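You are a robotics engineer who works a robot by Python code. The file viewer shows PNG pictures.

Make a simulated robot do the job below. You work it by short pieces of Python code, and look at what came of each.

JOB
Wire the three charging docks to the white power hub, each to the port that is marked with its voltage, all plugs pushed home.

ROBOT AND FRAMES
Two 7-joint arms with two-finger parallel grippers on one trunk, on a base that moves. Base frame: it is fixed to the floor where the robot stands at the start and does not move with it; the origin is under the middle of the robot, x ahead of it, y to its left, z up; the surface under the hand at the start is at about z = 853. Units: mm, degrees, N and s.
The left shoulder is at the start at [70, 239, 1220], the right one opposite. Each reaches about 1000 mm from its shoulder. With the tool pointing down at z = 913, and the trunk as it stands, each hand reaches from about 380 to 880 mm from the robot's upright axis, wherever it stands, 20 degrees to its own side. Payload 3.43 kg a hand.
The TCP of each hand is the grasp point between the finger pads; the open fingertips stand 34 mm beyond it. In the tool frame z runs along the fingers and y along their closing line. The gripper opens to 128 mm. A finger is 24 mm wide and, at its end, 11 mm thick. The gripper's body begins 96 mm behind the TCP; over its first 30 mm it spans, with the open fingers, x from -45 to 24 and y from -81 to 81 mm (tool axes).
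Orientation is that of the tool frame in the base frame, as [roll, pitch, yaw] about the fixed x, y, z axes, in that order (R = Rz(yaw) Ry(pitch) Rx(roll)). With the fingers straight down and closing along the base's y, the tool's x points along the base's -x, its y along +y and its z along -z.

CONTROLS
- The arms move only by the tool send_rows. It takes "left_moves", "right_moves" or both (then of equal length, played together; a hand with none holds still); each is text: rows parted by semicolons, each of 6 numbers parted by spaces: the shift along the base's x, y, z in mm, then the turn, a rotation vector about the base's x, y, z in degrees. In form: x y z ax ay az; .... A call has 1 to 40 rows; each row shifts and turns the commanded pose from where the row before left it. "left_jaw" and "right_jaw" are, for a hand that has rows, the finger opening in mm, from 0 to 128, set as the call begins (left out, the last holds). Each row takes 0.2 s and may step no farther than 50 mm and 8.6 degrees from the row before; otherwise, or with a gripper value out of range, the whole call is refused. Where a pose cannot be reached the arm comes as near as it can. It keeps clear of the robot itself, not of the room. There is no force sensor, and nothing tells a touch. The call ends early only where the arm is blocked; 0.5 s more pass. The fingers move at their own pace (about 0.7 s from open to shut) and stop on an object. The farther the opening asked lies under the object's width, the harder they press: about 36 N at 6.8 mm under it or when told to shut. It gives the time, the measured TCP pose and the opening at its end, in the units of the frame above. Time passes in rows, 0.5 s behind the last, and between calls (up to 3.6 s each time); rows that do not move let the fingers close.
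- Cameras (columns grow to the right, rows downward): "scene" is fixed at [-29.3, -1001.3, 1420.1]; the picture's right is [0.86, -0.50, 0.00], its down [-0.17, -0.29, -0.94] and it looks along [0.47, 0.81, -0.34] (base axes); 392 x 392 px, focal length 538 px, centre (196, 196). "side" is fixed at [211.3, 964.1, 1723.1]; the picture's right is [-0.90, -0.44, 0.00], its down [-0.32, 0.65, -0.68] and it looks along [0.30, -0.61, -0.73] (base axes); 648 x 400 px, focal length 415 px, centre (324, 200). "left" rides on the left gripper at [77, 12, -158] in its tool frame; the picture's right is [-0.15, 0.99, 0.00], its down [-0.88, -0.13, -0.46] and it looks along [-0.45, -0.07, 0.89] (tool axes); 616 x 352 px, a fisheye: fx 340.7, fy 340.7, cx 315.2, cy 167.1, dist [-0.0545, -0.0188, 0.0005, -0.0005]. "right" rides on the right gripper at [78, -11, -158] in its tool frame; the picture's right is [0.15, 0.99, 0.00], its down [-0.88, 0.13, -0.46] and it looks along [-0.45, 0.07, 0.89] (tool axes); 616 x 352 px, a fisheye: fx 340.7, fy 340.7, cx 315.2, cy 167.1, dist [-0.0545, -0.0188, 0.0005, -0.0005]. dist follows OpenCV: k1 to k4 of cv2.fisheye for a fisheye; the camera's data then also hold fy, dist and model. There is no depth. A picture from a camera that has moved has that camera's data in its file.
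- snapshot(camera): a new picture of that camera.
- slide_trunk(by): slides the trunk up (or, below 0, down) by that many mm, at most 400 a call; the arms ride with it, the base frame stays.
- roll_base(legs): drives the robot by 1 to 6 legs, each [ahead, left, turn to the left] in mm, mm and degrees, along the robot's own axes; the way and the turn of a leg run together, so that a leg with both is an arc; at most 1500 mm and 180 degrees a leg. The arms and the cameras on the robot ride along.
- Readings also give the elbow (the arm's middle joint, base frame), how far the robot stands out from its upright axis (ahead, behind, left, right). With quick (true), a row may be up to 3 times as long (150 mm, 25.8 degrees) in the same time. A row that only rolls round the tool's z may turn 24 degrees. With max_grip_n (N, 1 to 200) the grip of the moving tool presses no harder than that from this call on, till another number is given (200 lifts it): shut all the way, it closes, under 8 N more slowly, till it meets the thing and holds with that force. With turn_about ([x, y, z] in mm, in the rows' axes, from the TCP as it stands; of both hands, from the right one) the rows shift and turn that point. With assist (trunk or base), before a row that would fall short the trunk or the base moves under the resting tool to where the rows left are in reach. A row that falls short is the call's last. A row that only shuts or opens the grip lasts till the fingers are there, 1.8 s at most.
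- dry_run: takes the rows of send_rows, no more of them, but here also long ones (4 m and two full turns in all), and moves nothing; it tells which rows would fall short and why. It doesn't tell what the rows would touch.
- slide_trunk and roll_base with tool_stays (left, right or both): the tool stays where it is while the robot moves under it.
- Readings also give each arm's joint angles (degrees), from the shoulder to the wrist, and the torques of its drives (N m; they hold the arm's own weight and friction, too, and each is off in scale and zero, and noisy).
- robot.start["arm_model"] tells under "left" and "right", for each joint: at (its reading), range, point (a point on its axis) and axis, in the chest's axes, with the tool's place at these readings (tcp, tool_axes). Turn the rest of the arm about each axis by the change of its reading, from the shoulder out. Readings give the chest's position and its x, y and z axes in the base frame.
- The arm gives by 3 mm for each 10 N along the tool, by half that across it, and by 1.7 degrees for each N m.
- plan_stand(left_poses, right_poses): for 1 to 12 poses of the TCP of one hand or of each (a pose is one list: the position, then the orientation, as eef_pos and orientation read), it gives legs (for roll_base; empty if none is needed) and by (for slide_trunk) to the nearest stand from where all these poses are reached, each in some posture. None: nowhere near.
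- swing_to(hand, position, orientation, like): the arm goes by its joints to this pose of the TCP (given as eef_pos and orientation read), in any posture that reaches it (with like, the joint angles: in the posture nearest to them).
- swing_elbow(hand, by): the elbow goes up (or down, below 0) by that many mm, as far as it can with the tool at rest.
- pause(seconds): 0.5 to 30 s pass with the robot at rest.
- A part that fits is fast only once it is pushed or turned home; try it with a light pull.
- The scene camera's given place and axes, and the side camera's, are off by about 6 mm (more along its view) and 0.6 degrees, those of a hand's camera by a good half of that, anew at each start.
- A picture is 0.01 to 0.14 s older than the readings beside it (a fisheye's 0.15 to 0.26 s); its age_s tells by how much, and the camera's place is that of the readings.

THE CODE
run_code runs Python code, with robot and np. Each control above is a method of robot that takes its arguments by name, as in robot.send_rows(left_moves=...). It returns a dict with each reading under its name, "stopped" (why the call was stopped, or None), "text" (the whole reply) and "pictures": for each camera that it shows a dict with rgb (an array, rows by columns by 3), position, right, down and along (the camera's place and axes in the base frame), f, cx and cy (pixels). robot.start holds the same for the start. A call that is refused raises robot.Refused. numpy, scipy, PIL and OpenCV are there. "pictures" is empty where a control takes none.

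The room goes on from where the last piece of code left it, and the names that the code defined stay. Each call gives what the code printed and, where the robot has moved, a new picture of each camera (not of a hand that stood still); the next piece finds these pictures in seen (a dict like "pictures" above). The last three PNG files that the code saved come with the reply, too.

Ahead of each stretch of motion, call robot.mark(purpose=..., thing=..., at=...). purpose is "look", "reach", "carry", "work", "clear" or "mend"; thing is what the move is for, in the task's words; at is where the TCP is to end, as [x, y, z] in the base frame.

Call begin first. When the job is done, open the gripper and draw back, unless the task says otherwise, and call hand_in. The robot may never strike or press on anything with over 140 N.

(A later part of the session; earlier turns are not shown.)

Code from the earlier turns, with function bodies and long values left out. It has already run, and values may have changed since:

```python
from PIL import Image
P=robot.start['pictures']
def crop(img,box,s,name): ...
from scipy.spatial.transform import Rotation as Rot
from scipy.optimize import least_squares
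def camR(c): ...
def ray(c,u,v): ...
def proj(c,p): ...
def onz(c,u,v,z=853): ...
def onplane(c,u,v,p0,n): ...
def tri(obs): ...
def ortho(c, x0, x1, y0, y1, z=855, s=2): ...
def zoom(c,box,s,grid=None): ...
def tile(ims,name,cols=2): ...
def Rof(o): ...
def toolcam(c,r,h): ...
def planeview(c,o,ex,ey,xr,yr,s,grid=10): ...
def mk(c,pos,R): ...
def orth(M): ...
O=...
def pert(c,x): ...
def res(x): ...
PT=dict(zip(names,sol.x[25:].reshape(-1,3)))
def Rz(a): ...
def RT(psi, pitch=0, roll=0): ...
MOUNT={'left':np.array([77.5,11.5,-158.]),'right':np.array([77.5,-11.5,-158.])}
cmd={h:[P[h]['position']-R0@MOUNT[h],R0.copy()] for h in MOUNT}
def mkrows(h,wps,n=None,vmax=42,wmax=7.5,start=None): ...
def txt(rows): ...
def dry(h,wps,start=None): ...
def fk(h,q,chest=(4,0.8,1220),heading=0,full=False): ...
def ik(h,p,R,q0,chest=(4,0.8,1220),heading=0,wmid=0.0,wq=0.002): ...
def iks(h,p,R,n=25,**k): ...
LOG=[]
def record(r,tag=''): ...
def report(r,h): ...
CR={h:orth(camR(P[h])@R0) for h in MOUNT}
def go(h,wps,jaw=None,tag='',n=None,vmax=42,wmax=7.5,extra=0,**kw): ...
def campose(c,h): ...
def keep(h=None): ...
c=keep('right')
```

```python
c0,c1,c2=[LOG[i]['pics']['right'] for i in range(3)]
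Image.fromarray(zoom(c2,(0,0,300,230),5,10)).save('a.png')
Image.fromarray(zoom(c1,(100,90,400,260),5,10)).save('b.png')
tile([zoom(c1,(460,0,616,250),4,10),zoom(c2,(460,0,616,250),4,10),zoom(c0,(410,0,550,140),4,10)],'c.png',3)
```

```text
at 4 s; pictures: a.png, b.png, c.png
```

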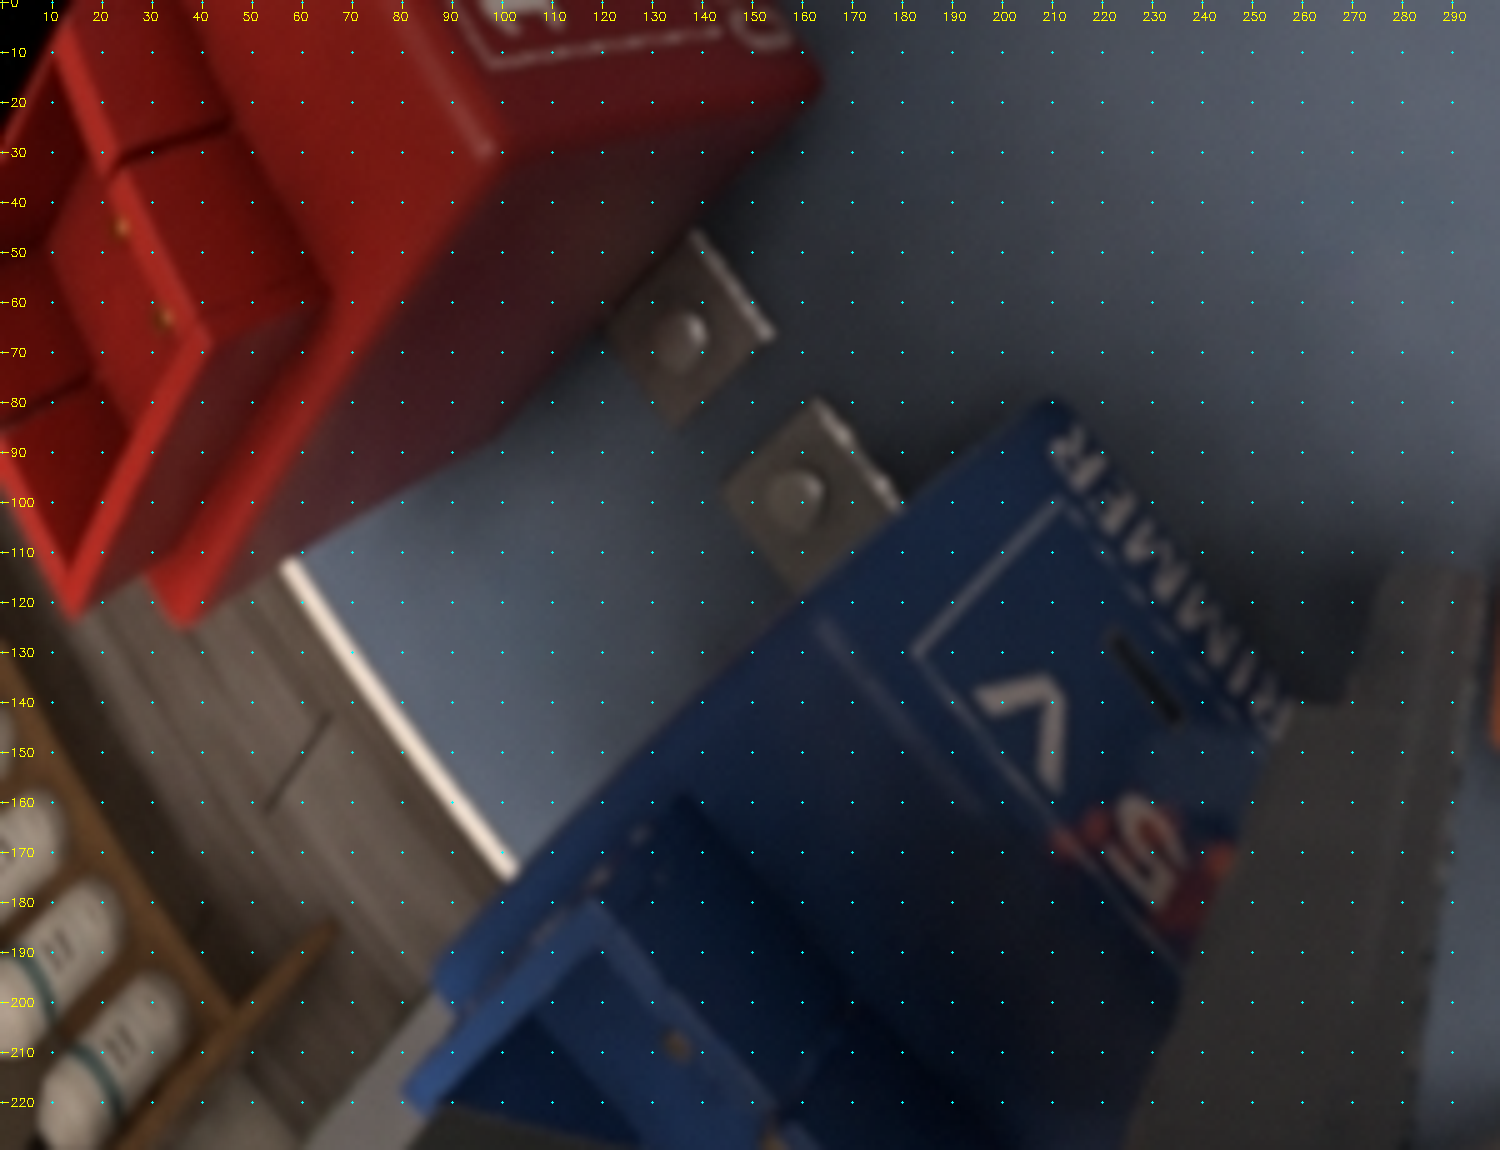

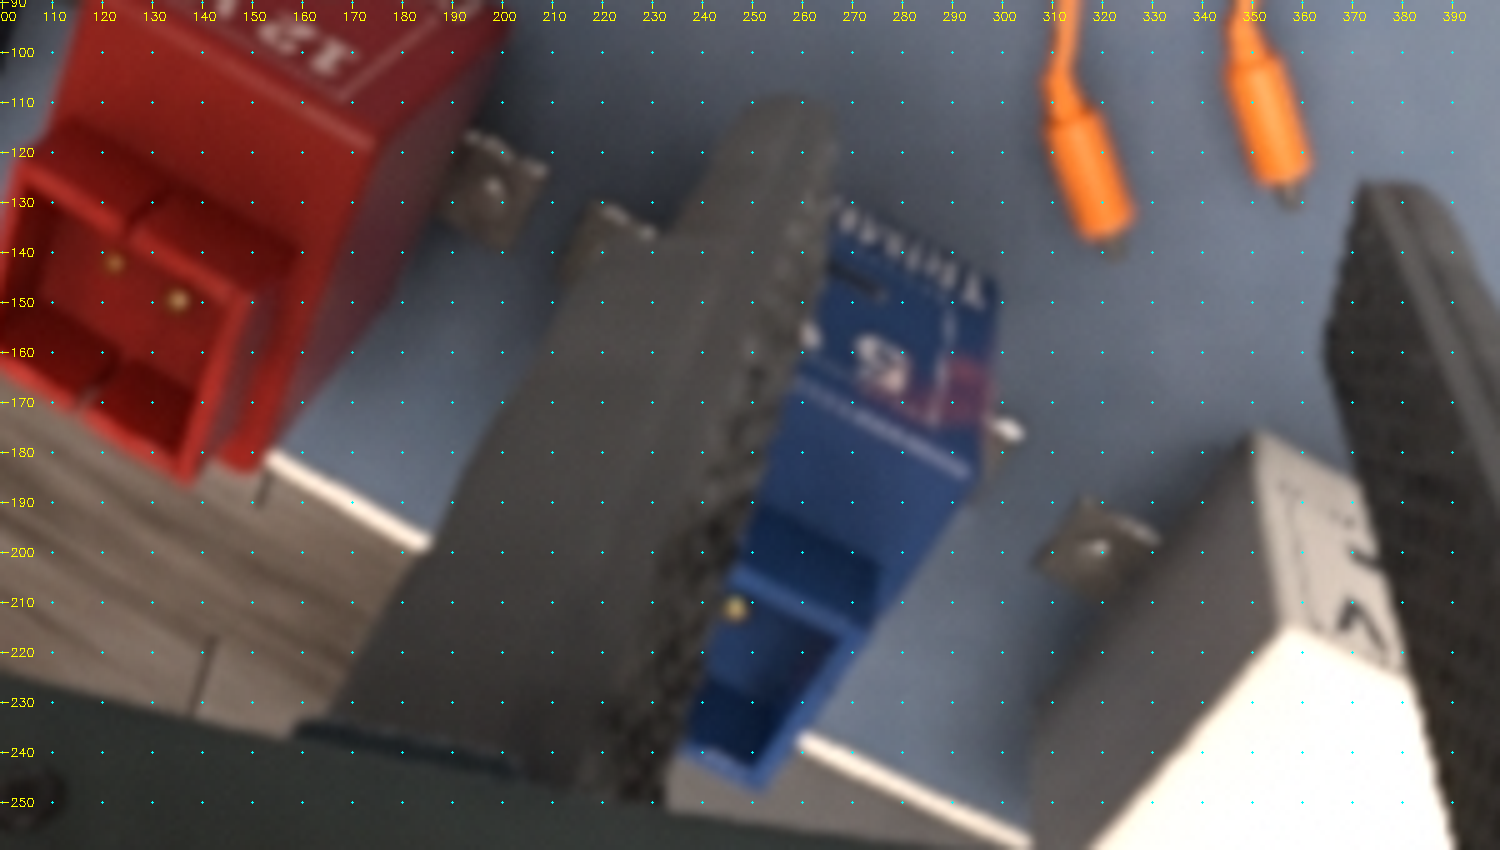

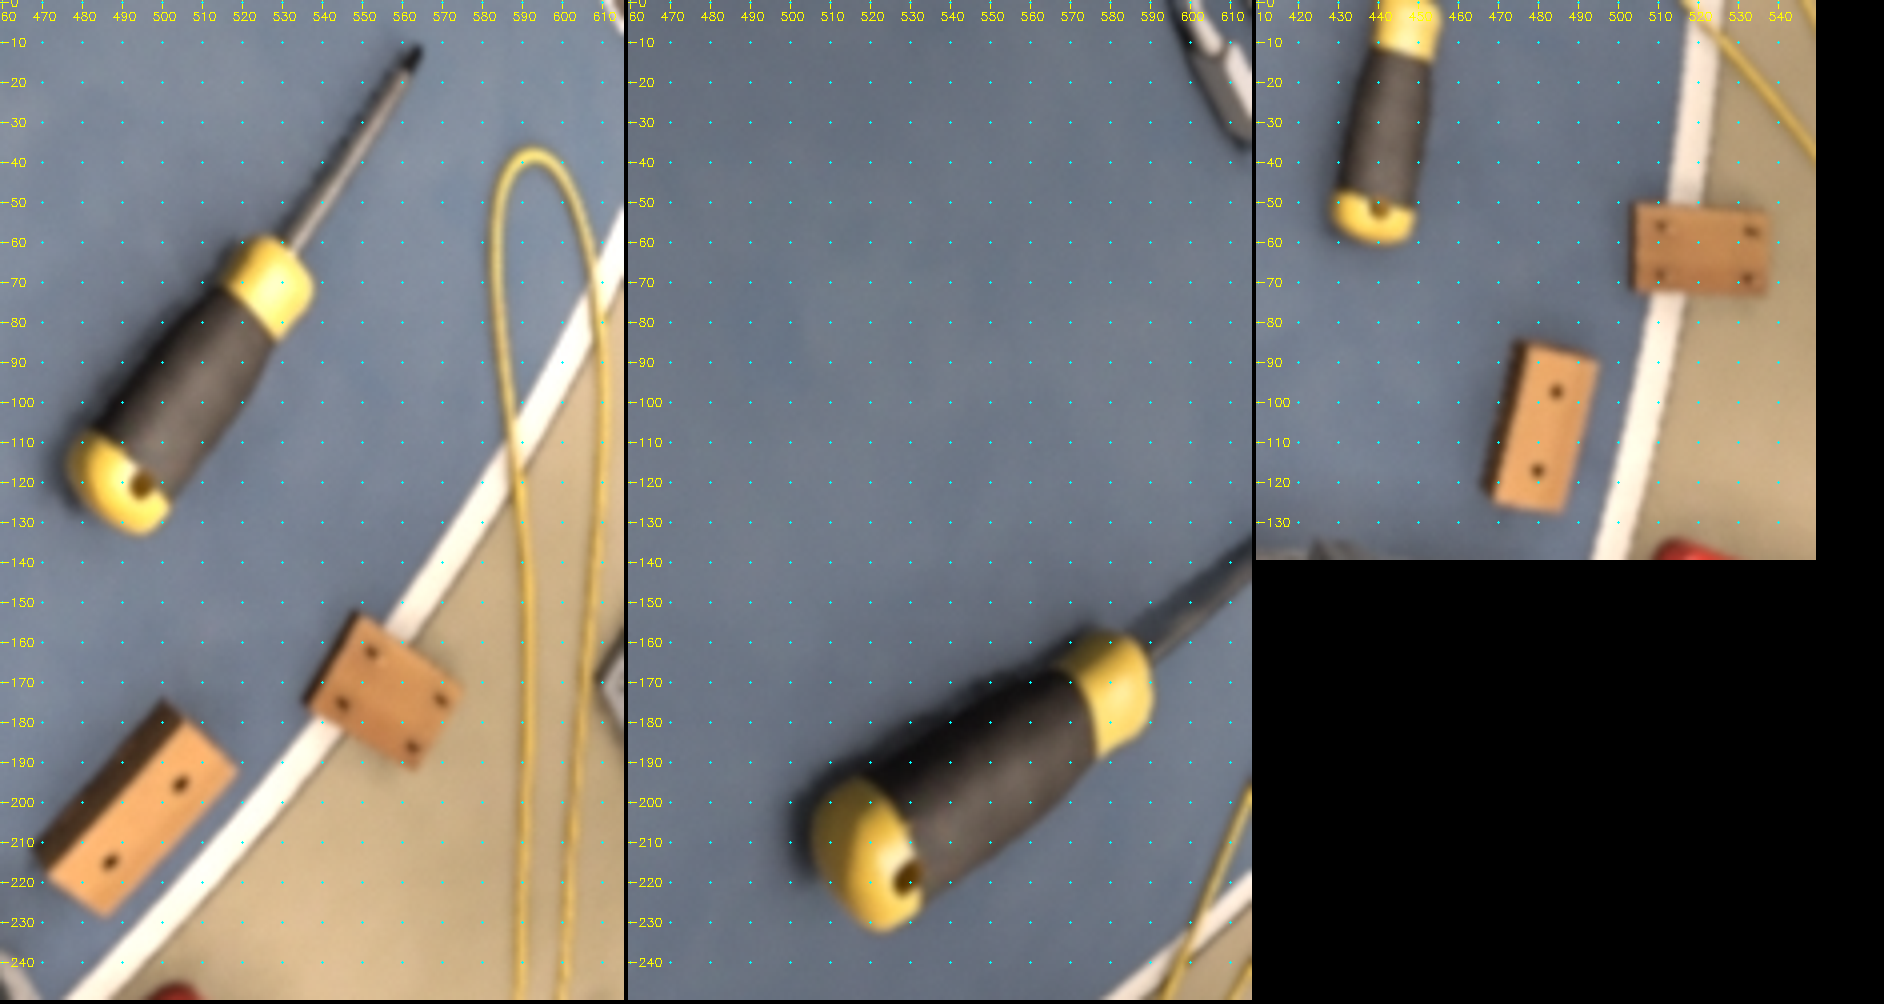

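```python
OB={n:{(0,k):uv for k,uv in O[n].items()} for n in O}
def add(view,**kw):
    for n,uv in kw.items(): OB.setdefault(n,{})[view]=uv
add((0,'right'),rp1=(215.3,175.8),rp2=(225,176),bp1=(297,180.8),bp2=(308.7,182),sdh=(440.2,51.8),p1=(510.7,56),p2=(533.5,57.2),p3=(510.3,68.4),p4=(532.4,69),s1=(258.3,149.3),s2=(277,150.5))
add((0,'left'),sdh=(229.7,168.7),p1=(317.3,134),p2=(348.3,122),p3=(322.3,145.5),p4=(353.3,134.3))
add((1,'right'),rp1=(122.5,142.2),rp2=(135.2,149.5),bp2=(246.6,211.2),sdh=(494.6,121),w1=(504.5,195.4),w2=(487,214.8),p1=(552.3,162.4),p2=(569.6,174.4),p3=(545,175.5),p4=(562.3,186.4),
    r12=(164.6,86.5),hBFR=(350.8,175),hTFR=(357,214.5),O2=(317.4,123.8),O1=(353.3,113.5),rBFL=(202.5,93.5),rBFR=(154,66.5),rLTL=(167.7,109.3),k9=(82.7,41),sd=(564,11),s1=(197.5,128.5),kBFL=(118,47))
add((2,'right'),rp1=(24.2,45),rp2=(32.5,63),bp1=(135,208.3),bp2=(153.5,228),sdh=(529,219),b5=(228.5,135),O2=(309,131),rBFL=(164.5,16),rLTL=(98,12.5),bBFR=(209.5,79),s1=(135.5,67.7),s2=(158.5,99.5))
add((0,'scene'),k9=(325.8,260.2))
FO=[('right',1,-127.8,(211,104.5)),('right',1,127.8,(424.5,134.5)),('right',-1,127.8,(415,167)),('right',1,60.3,(371.5,126)),('right',-1,60.3,(364,159)),
    ('right',1,-26.5,(296.3,114.3)),('right',1,26.5,(343.3,121.3)),('right',-1,26.5,(336.7,154)),
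    ('left',1,-127.8,(206.5,133.5)),('left',-1,-127.8,(215.7,165)),('left',1,127.8,(417.5,104)),('left',-1,127.8,(418.5,140))]
ONT={'hBFR','hBFL','rBFL','rBFR','bBFL','bBFR','kBFL','tFR'}
def rv(x): return Rot.from_rotvec(np.radians(x)).as_matrix()
def toolpose(i,h,src):
    e=LOG[i]
    if src=='read': return np.array(e['r'][h+'_eef_pos']),Rof(e['r'][h+'_orientation'])
    if src=='cam': return campose(e['pics'][h],h)
    return e['cmd'][h]
def mcam(h,m): return mk(P[h],MOUNT[h]+m[:3],CR[h]@rv(m[3:]).T)
def wcam(i,h,m,p,R):
    t=mcam(h,m); return mk(LOG[i]['pics'][h],p+R@t['position'],camR(t)@R.T)
from scipy.sparse import lil_matrix
def BA(src='read',sp=0.7,sr=0.12,verbose=True,extra=None,ztip=34,szt=10):
    names=[n for n in OB if len(OB[n])>=2]; views=sorted({v for n in names for v in OB[n]},key=str)
    hv=[v for v in views if v[1] in MOUNT]; fixed=['scene','side']
    off={'left':0,'right':6,'scene':12,'side':18}; k=28
    for v in hv: off[v]=k; k+=6
    base={v:toolpose(*v,src) for v in hv}
    x0=np.r_[np.zeros(24),854,11,34,0,np.zeros(6*len(hv)),np.array([PT[n] if n in PT else tri([(LOG[v[0]]['pics'][v[1]],*uv) for v,uv in OB[n].items()])[0] for n in names]).ravel()]
    idx={v:[j for j,n in enumerate(names) if v in OB[n]] for v in views}; uvs={v:np.array([OB[names[j]][v] for j in idx[v]]) for v in views}
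    def cams(x):
        cs={}
        for v in views:
            o=off[v[1]]
            if v[1] in fixed: cs[v]=pert(LOG[v[0]]['pics'][v[1]],x[o:o+6])
            else:
                d=x[off[v]:off[v]+6]; cs[v]=wcam(*v,x[o:o+6],base[v][0]+d[:3],rv(d[3:])@base[v][1])
        return cs
    def res(x):
        cs=cams(x); pts=x[k:].reshape(-1,3); r=[]
        for v in views: r.append(((proj(cs[v],pts[idx[v]])-uvs[v])/0.5).ravel())
        r.append([(p[2]-x[24])/0.8 for n,p in zip(names,pts) if n in ONT])
        for h in MOUNT:
            o=off[h]; r+= [x[o:o+3]/3,x[o+3:o+6]/.35]; t=mcam(h,x[o:o+6]); f=[a for a in FO if a[0]==h]
            r.append(((proj(t,np.array([[a[1]*x[25],a[2]/2+np.sign(a[2])*x[27],x[26]] for a in f]))-np.array([a[3] for a in f]))/0.7).ravel())
        for h in fixed: o=off[h]; r+= [x[o:o+3]/6,x[o+3:o+6]/.6]
        for v in hv: d=x[off[v]:off[v]+6]; r+=[d[:3]/sp,d[3:]/sr]
        r.append([(x[24]-853)/2,(x[25]-11.5)/1,(x[26]-ztip)/szt,x[27]/.5])
        if extra: r.append(extra(dict(zip(names,pts)),x))
        return np.concatenate(r)
    s=least_squares(res,x0,loss='soft_l1',f_scale=1.5,x_scale='jac'); x=s.x
    out=dict(x=x,cs=cams(x),pt=dict(zip(names,x[k:].reshape(-1,3))),m={h:x[off[h]:off[h]+6] for h in MOUNT},d={v:x[off[v]:off[v]+6] for v in hv},zt=x[24],cost=s.cost)
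    sd=np.sqrt(np.diag(np.linalg.pinv(s.jac.T@s.jac)))
    print(src,'cost',s.cost,'n',len(s.fun),'table,halfw,ztip,dgap',x[24:28],'+-',sd[24:28])
    for h in MOUNT: print(' mount',h,out['m'][h],'+-',sd[off[h]:off[h]+6])
    if verbose:
        for v in hv: print(' ',v,out['d'][v])
        for n in names:
            e=max(np.abs(proj(out['cs'][v],out['pt'][n])-uv).max() for v,uv in OB[n].items())
            if e>1: print('  big',n,{v:np.round(proj(out['cs'][v],out['pt'][n])-uv,1).tolist() for v,uv in OB[n].items()})
    return out
for src in('read','cam','cmd'):
    B=BA(src); print(B['pt']['O2'],B['pt']['r12'])
```

```text
read cost 47.264278952636275 n 334 table,halfw,ztip,dgap [854.51  11.07  29.95   0.36] +- [1.84 0.17 1.97 0.26]
 mount left [-4.07  0.48 -0.1  -0.04  0.24 -0.39] +- [0.8  0.83 1.88 0.2  0.19 0.16]
 mount right [-3.24 -0.16  3.67  0.11 -0.4  -0.09] +- [0.8  0.62 1.82 0.16 0.19 0.14]
  (0, 'left') [0.07 0.65 0.4  0.01 0.04 0.06]
  (0, 'right') [ 0.48 -0.28 -0.25 -0.14 -0.12  0.03]
  (1, 'right') [-0.41  0.05 -2.09  0.05  0.08 -0.04]
  (2, 'right') [-0.14 -0.26  0.88 -0.02  0.04  0.02]
  big WA {(0, 'scene'): [0.1, -0.2], (0, 'left'): [-0.5, -0.1], (0, 'side'): [-0.4, 1.2]}
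[689.85  20.71 860.63] [ 735.53 -136.31  893.61]
cam cost 42.97929798171057 n 334 table,halfw,ztip,dgap [854.17  11.08  30.04   0.38] +- [1.76 0.17 1.92 0.26]
 mount left [-4.2   0.47  0.09 -0.02  0.27 -0.44] +- [0.8  0.81 1.82 0.19 0.19 0.16]
 mount right [-3.68 -0.31  3.29  0.07 -0.22 -0.07] +- [0.77 0.6  1.75 0.16 0.17 0.14]
  (0, 'left') [0.15 0.43 0.23 0.   0.04 0.07]
  (0, 'right') [-0.21 -0.2  -0.18 -0.06  0.02  0.01]
  (1, 'right') [ 0.5   0.54 -1.11  0.03 -0.03  0.02]
  (2, 'right') [-0.43 -0.72  0.71  0.02  0.05 -0.03]
  big WA {(0, 'scene'): [0.0, -0.2], (0, 'left'): [-0.5, -0.0], (0, 'side'): [-0.3, 1.2]}
[690.62  19.92 860.28] [ 736.49 -137.07  893.24]
cmd cost 47.36169755595186 n 334 table,halfw,ztip,dgap [854.51  11.1   30.65   0.43] +- [1.84 0.18 1.97 0.26]
 mount left [-4.01  0.06  0.42 -0.12  0.25 -0.51] +- [0.81 0.84 1.87 0.2  0.2  0.16]
 mount right [-3.71 -0.55  3.74  0.   -0.19 -0.09] +- [0.77 0.6  1.81 0.16 0.17 0.14]
  (0, 'left') [0.14 0.69 0.32 0.02 0.04 0.09]
  (0, 'right') [-0.02  0.57 -0.26  0.03 -0.    0.09]
  (1, 'right') [ 0.53 -0.8  -1.69 -0.06 -0.06 -0.1 ]
  (2, 'right') [-0.75 -0.39  0.88  0.02  0.06  0.01]
  big WA {(0, 'scene'): [0.1, -0.2], (0, 'left'): [-0.5, -0.0], (0, 'side'): [-0.3, 1.2]}
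[690.46  21.77 860.66] [ 736.44 -134.83  893.48]
at 4 s; pictures: none, as the robot has not moved
```

```python
B=BA('cam',verbose=False)
def truetool(B,i,h,src='cam'):
    p,R=toolpose(i,h,src); d=B['d'][(i,h)]; return p+d[:3],rv(d[3:])@R
cc=B['cs'][(2,'right')]; p,R=truetool(B,2,'right')
za=B['zt']+6
# body silhouette: side edges' mid line, front top rim, tip
for nm,uv,z in [('rear mid',(310.7,114),za+6),('front rim',(306.7,151),za+5.5),('axis a',(310.4,118),za),('axis b',(307.3,145),za),('tip',(305.6,160),za+2.5)]:
    w=onz(cc,*uv,z); print(nm,w,R.T@(w-p))
print(p,cmd['right'][0])
Image.fromarray(zoom(LOG[2]['pics']['scene'],(200,185,260,245),14,10)).save('a.png')
sc=B['cs'][(0,'scene')]
for s in(1,-1):
    for xx in(12,-12): print(s,xx,proj(sc,p+R@[xx,s*18.5,34]))
```

```text
cam cost 42.97929798171057 n 334 table,halfw,ztip,dgap [854.17  11.08  30.04   0.38] +- [1.76 0.17 1.92 0.26]
 mount left [-4.2   0.47  0.09 -0.02  0.27 -0.44] +- [0.8  0.81 1.82 0.19 0.19 0.16]
 mount right [-3.68 -0.31  3.29  0.07 -0.22 -0.07] +- [0.77 0.6  1.75 0.16 0.17 0.14]
rear mid [682.61   8.15 866.17] [ 4.52 -4.71 54.31]
front rim [698.    29.94 865.67] [-22.14  -3.63  54.76]
axis a [685.21  12.21 860.17] [-0.29 -4.3  60.3 ]
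axis b [696.74  28.32 860.17] [-20.09  -3.62  60.26]
tip [702.81  36.7  862.67] [-30.43  -3.33  57.74]
[681.75  14.65 920.48] [682.5  17.  920. ]
1 12 [221.01 226.63]
1 -12 [221.7  222.89]
-1 12 [235.88 227.42]
-1 -12 [236.32 223.65]
at 4 s; pictures: a.png
```

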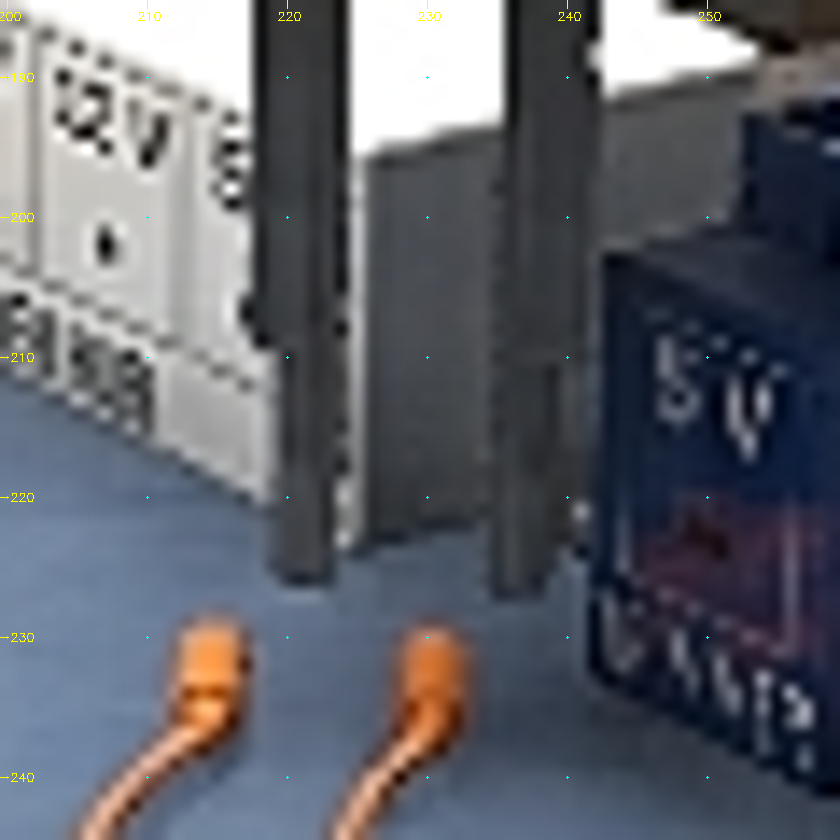

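```python
tgt=cmd['right'][0]+cmd['right'][1]@np.array([-5.0,-3.9,0]); tgt[2]=888.5
mid=tgt.copy(); mid[2]=905
robot.mark(purpose='reach',thing='orange cable plug for the 12 V dock',at=tgt.tolist())
r=go('right',[(mid,),(tgt,)],vmax=12,tag='o2_c')
```

```text
right t 5.4 stopped None | cmd [688.64  18.59 888.5 ] read-cmd [-2.64 -1.99 -0.3 ] rot [ 0.06  0.08 -0.1 ] gap 26.5
   q [84.3, 7.6, -95.6, 69.1, -93.1, 81.9, -170.4] tau [29.15, 0.33, 8.01, -0.74, -0.25, -0.6, -0.15] chest [4.7, 1.5, 1219.6]
at 5 s; pictures: scene, right, side
```

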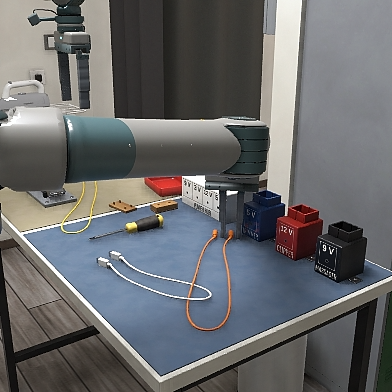

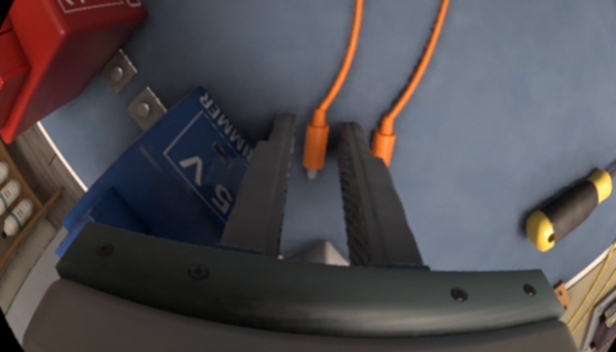

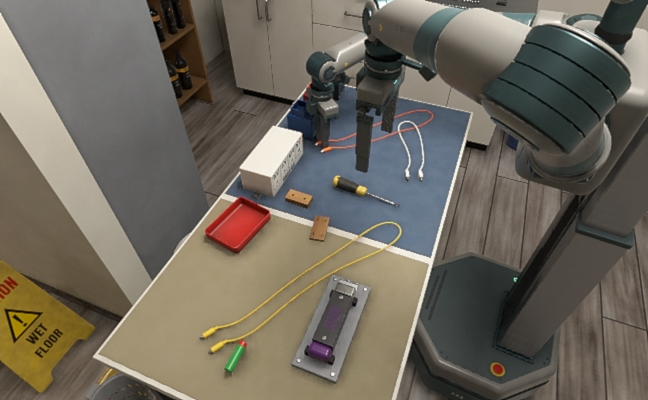

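```python
c=keep('right')
tile([zoom(c,(270,80,380,190),7,10),zoom(seen['scene'],(200,195,255,250),14,10)],'a.png')
```

```text
3 cam-derived - cmd [-0.73 -2.51  0.87] rot [ 0.01  0.07 -0.19]  read-cam [-1.91  0.51 -1.17]
at 5 s; pictures: a.png
```

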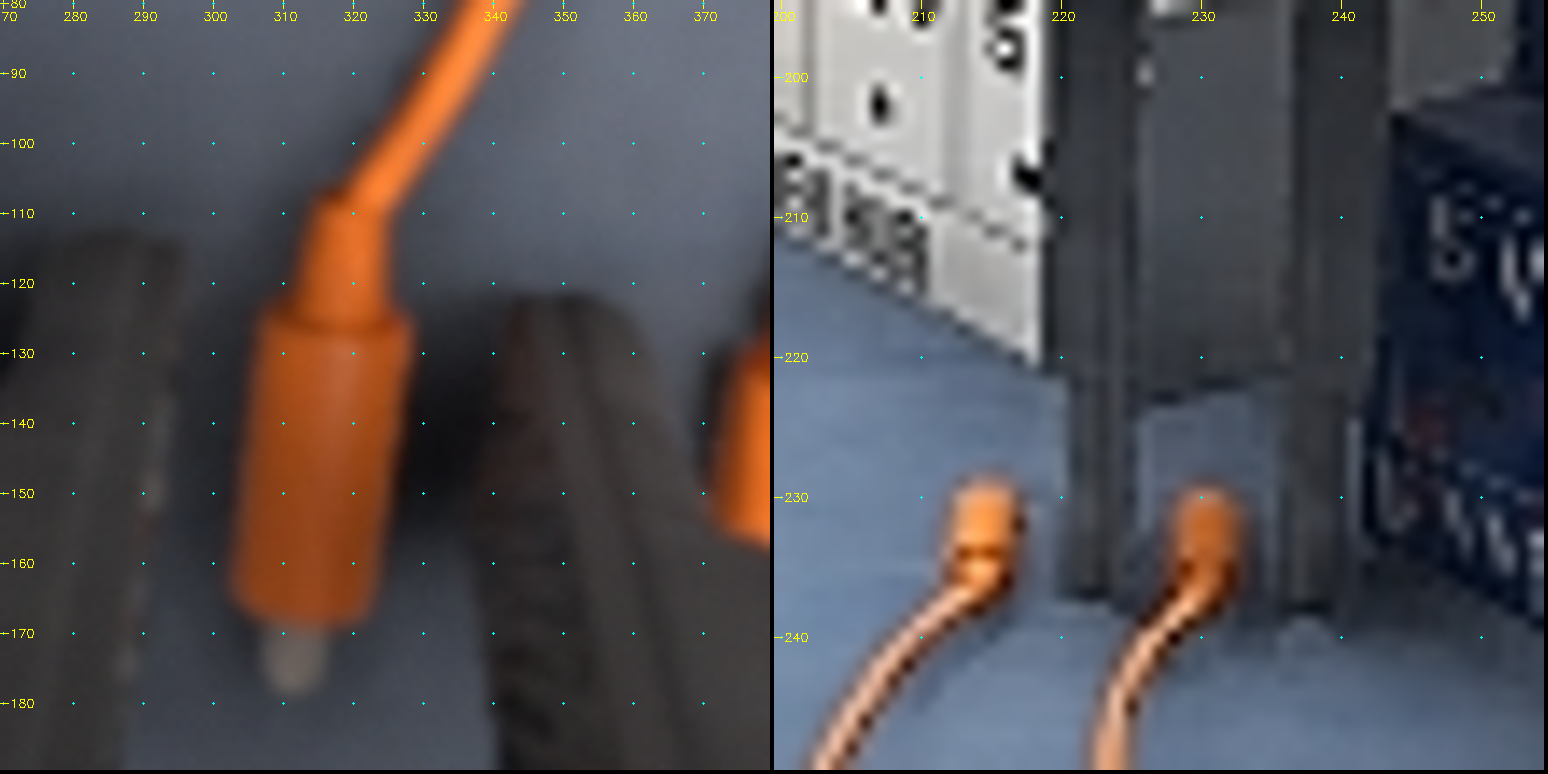

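```python
r=go('right',[(cmd['right'][0]+[0,0,-0.6],)],jaw=0,n=1,extra=2,tag='o2_grip')
```

```text
right t 6.8 stopped None | cmd [688.64  18.59 887.9 ] read-cmd [-3.14 -0.39 -0.2 ] rot [-0.02  0.14 -0.1 ] gap 10.9
   q [84.3, 7.4, -95.6, 68.9, -93.1, 81.9, -170.4] tau [28.06, 0.76, 7.55, -0.09, 0.01, -0.54, -0.19] chest [4.5, 1.5, 1219.6]
at 7 s; pictures: scene, right, side
```

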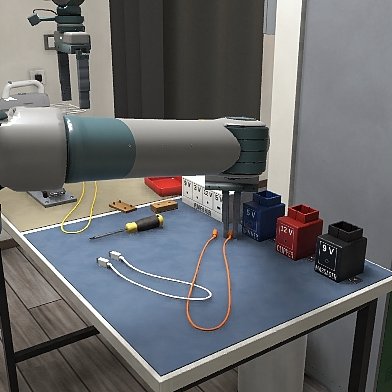

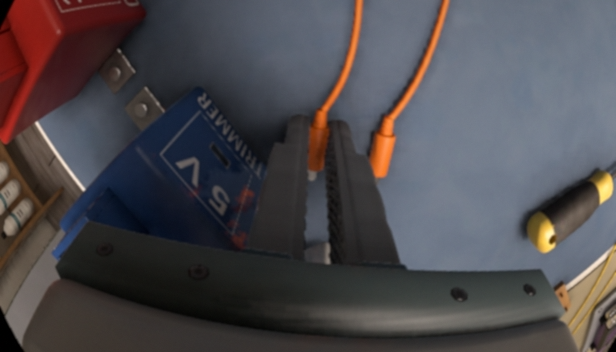

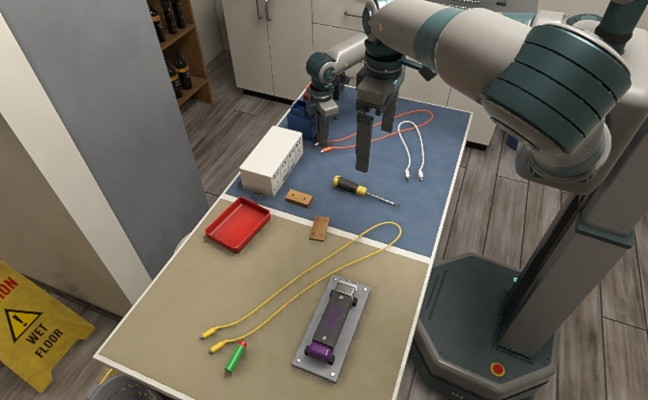

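```python
c=keep('right')
tile([zoom(c,(270,80,380,190),7,10),zoom(seen['scene'],(200,195,255,250),14,10)],'a.png')
```

```text
4 cam-derived - cmd [-1.08 -1.21  0.88] rot [-0.13  0.1  -0.07]  read-cam [-2.06  0.82 -1.08]
at 7 s; pictures: a.png
```

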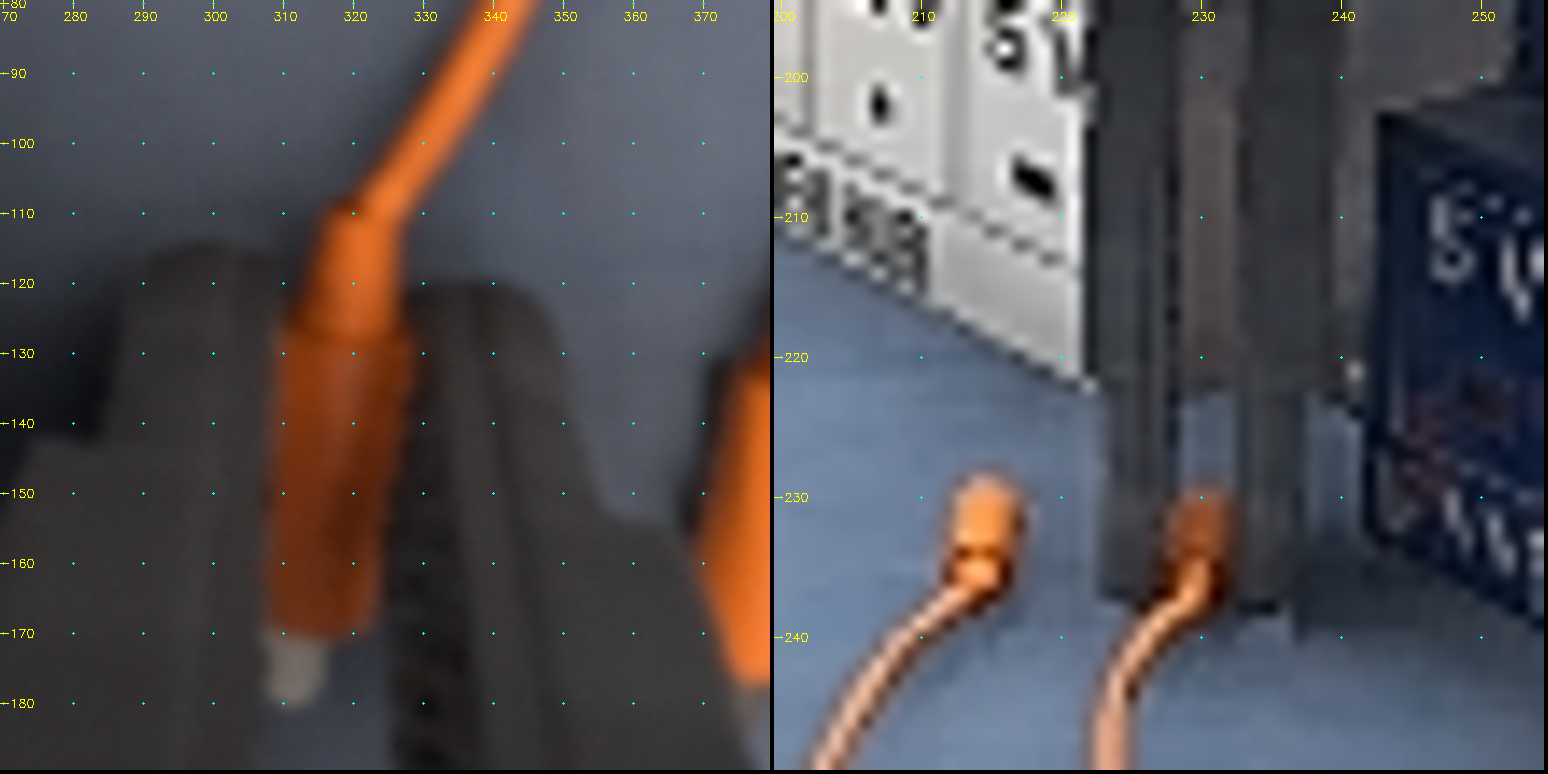

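```python
robot.mark(purpose='carry',thing='orange plug to the 12 V dock',at=[690,-138,921])
r=go('right',[([684,13,915],RT(50)),([668,-25,935],RT(22)),([662,-70,930],RT(4.3))],tag='o2_w1')
```

```text
right t 9.0 stopped None | cmd [662. -70. 930.] read-cmd [-4.5 -1.4 -1. ] rot [ 0.11 -0.09  0.1 ] gap 10.9
   q [87.3, 20.9, -94.0, 85.4, -92.3, 84.7, -119.7] tau [27.82, 1.49, 9.0, -0.41, -0.22, -0.54, -0.15] chest [4.5, 0.9, 1219.6]
at 9 s; pictures: scene, right, side
```

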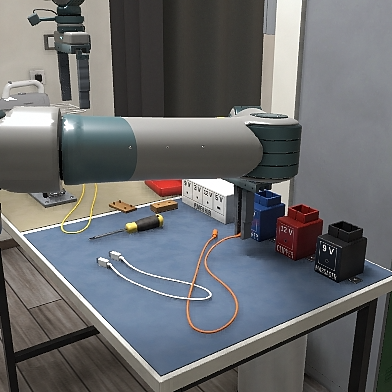

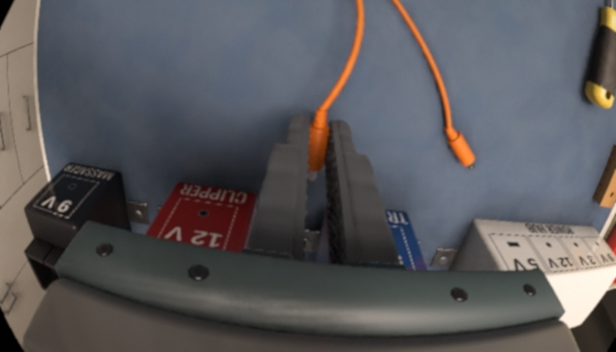

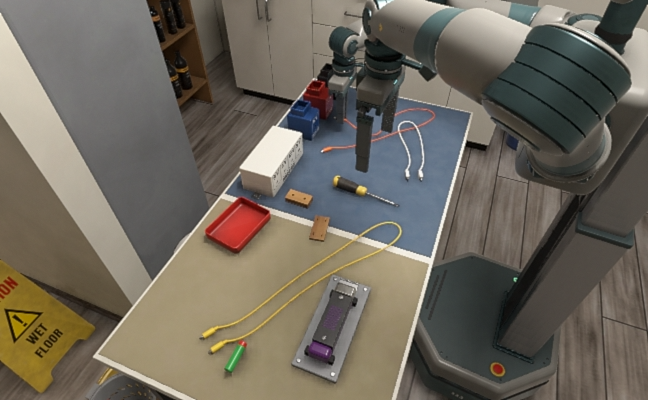

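```python
c=keep('right')
def gain(c,g=1.0,gam=0.7):
    d=dict(c); d['rgb']=np.clip(255*(c['rgb']/255.*g)**gam,0,255).astype(np.uint8); return d
Image.fromarray(zoom(gain(c),(0,90,330,270),5,10)).save('a.png')
Image.fromarray(zoom(gain(c),(290,90,616,270),5,10)).save('b.png')
```

```text
5 cam-derived - cmd [-1.59 -1.27 -0.74] rot [-0.01  0.02  0.14]  read-cam [-2.91 -0.13 -0.26]
at 9 s; pictures: a.png, b.png
```

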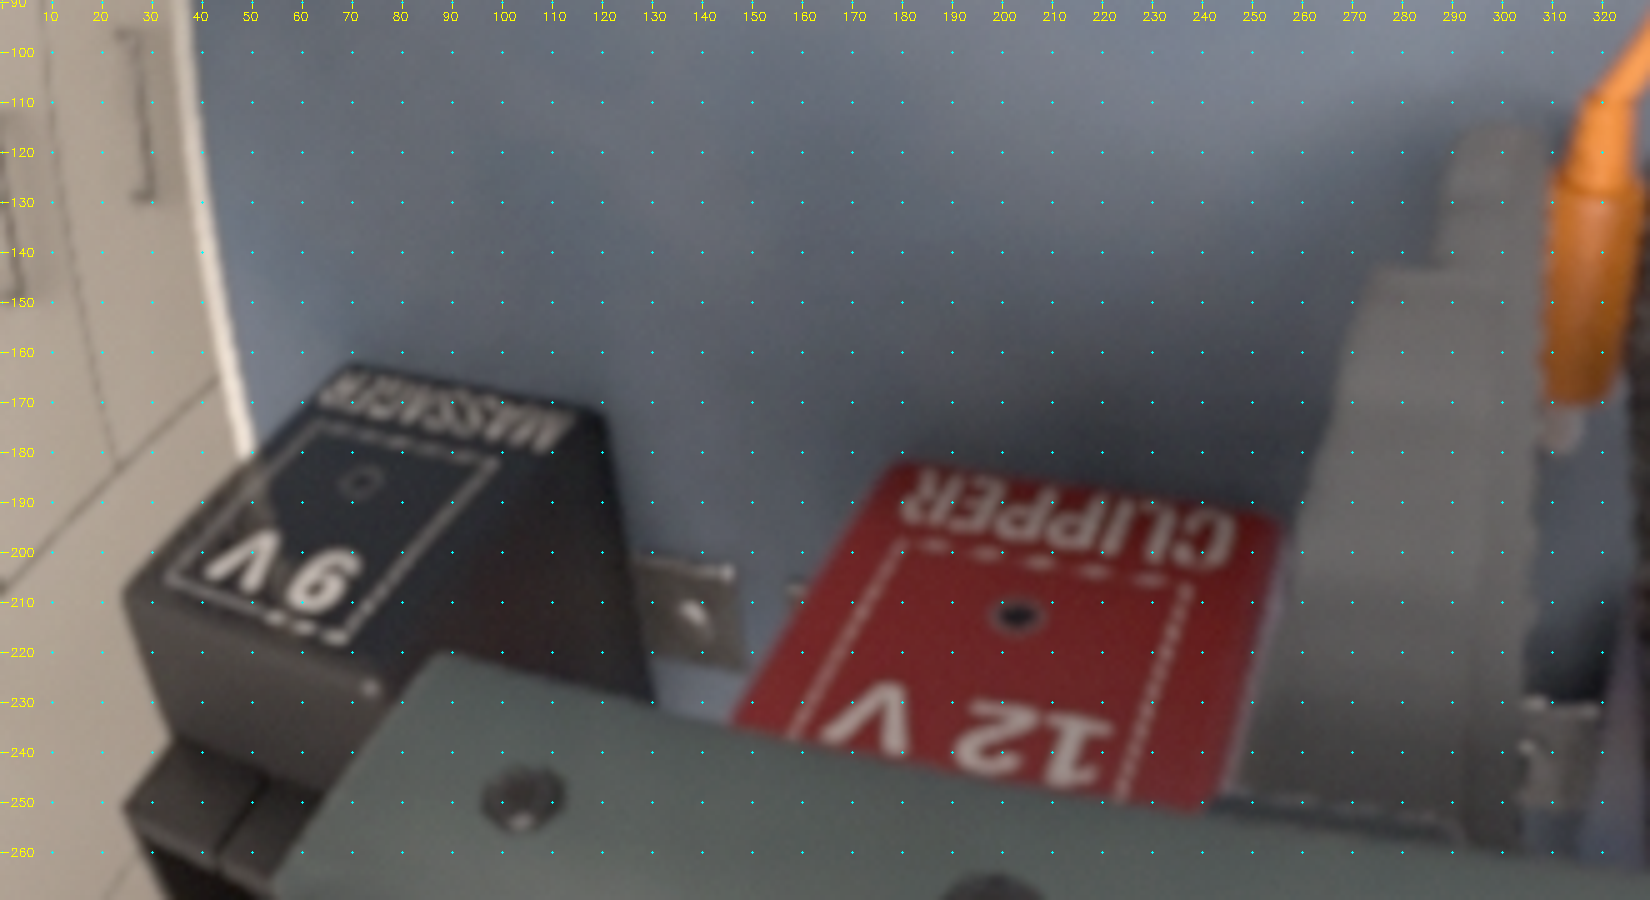

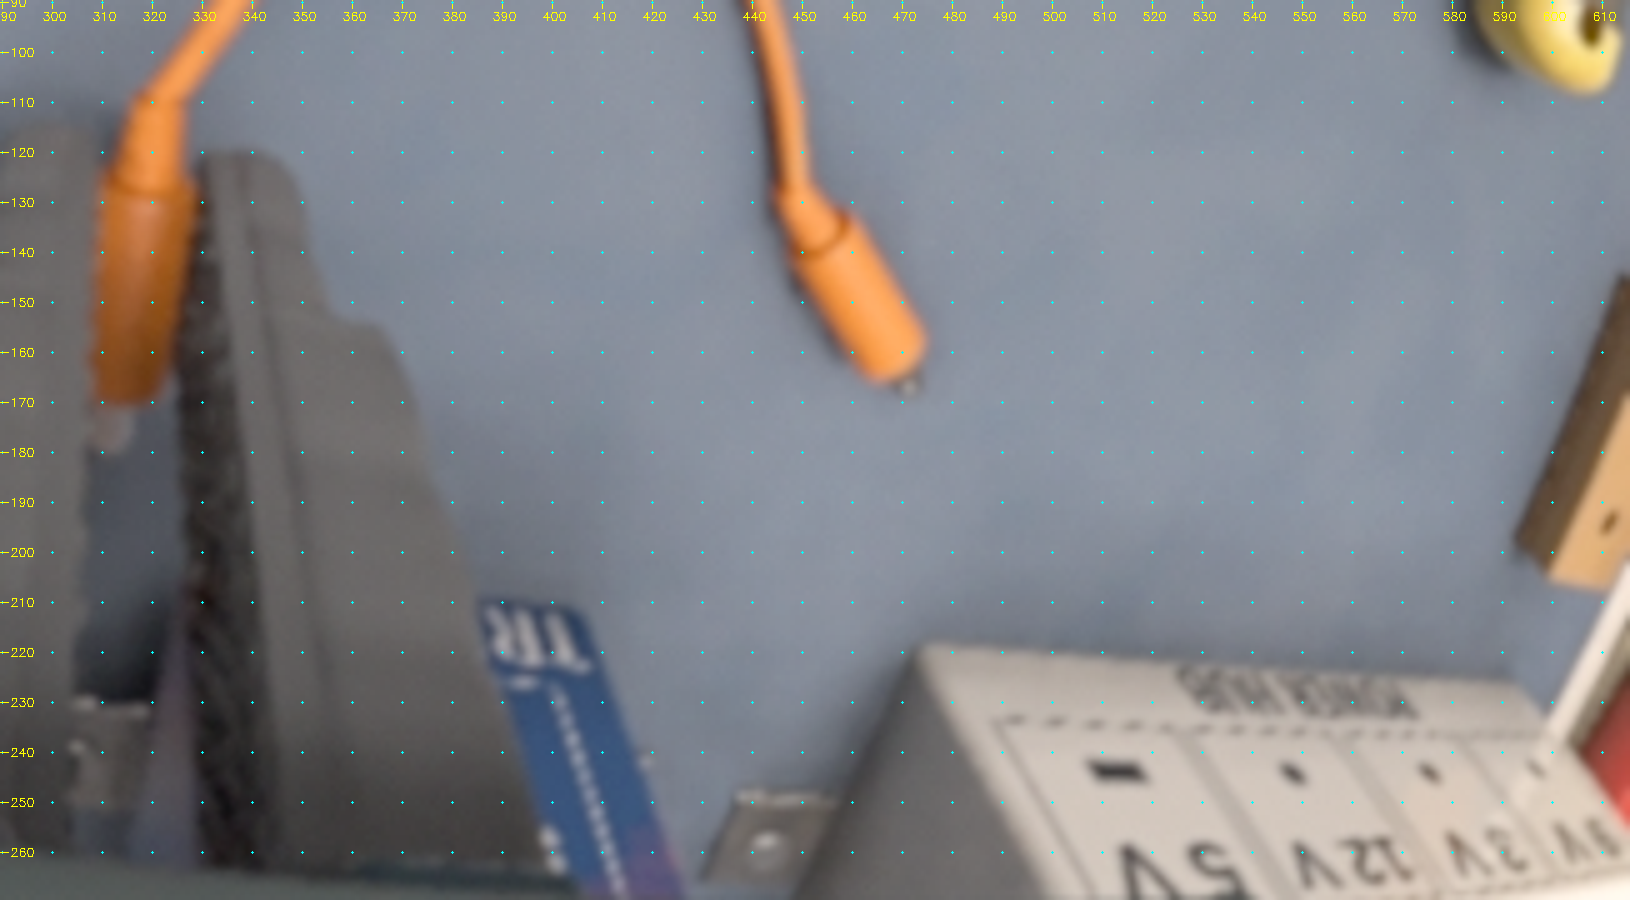

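```python
add((5,'right'),r12=(202.8,212.6),k9=(71.7,185.7),h5=(513,243.6),h12=(548.2,244.1),h3=(575.4,243.9),hBFR=(473,218),w2=(611.4,194),sdh=(607.6,94.5),rBFR=(178,181.5),kBFL=(121,172))
Image.fromarray(zoom(gain(LOG[4]['pics']['right']),(0,0,300,230),5,10)).save('a.png')
Image.fromarray(zoom(gain(LOG[3]['pics']['right']),(330,100,616,330),5,10)).save('b.png')
```

```text
at 9 s; pictures: a.png, b.png
```

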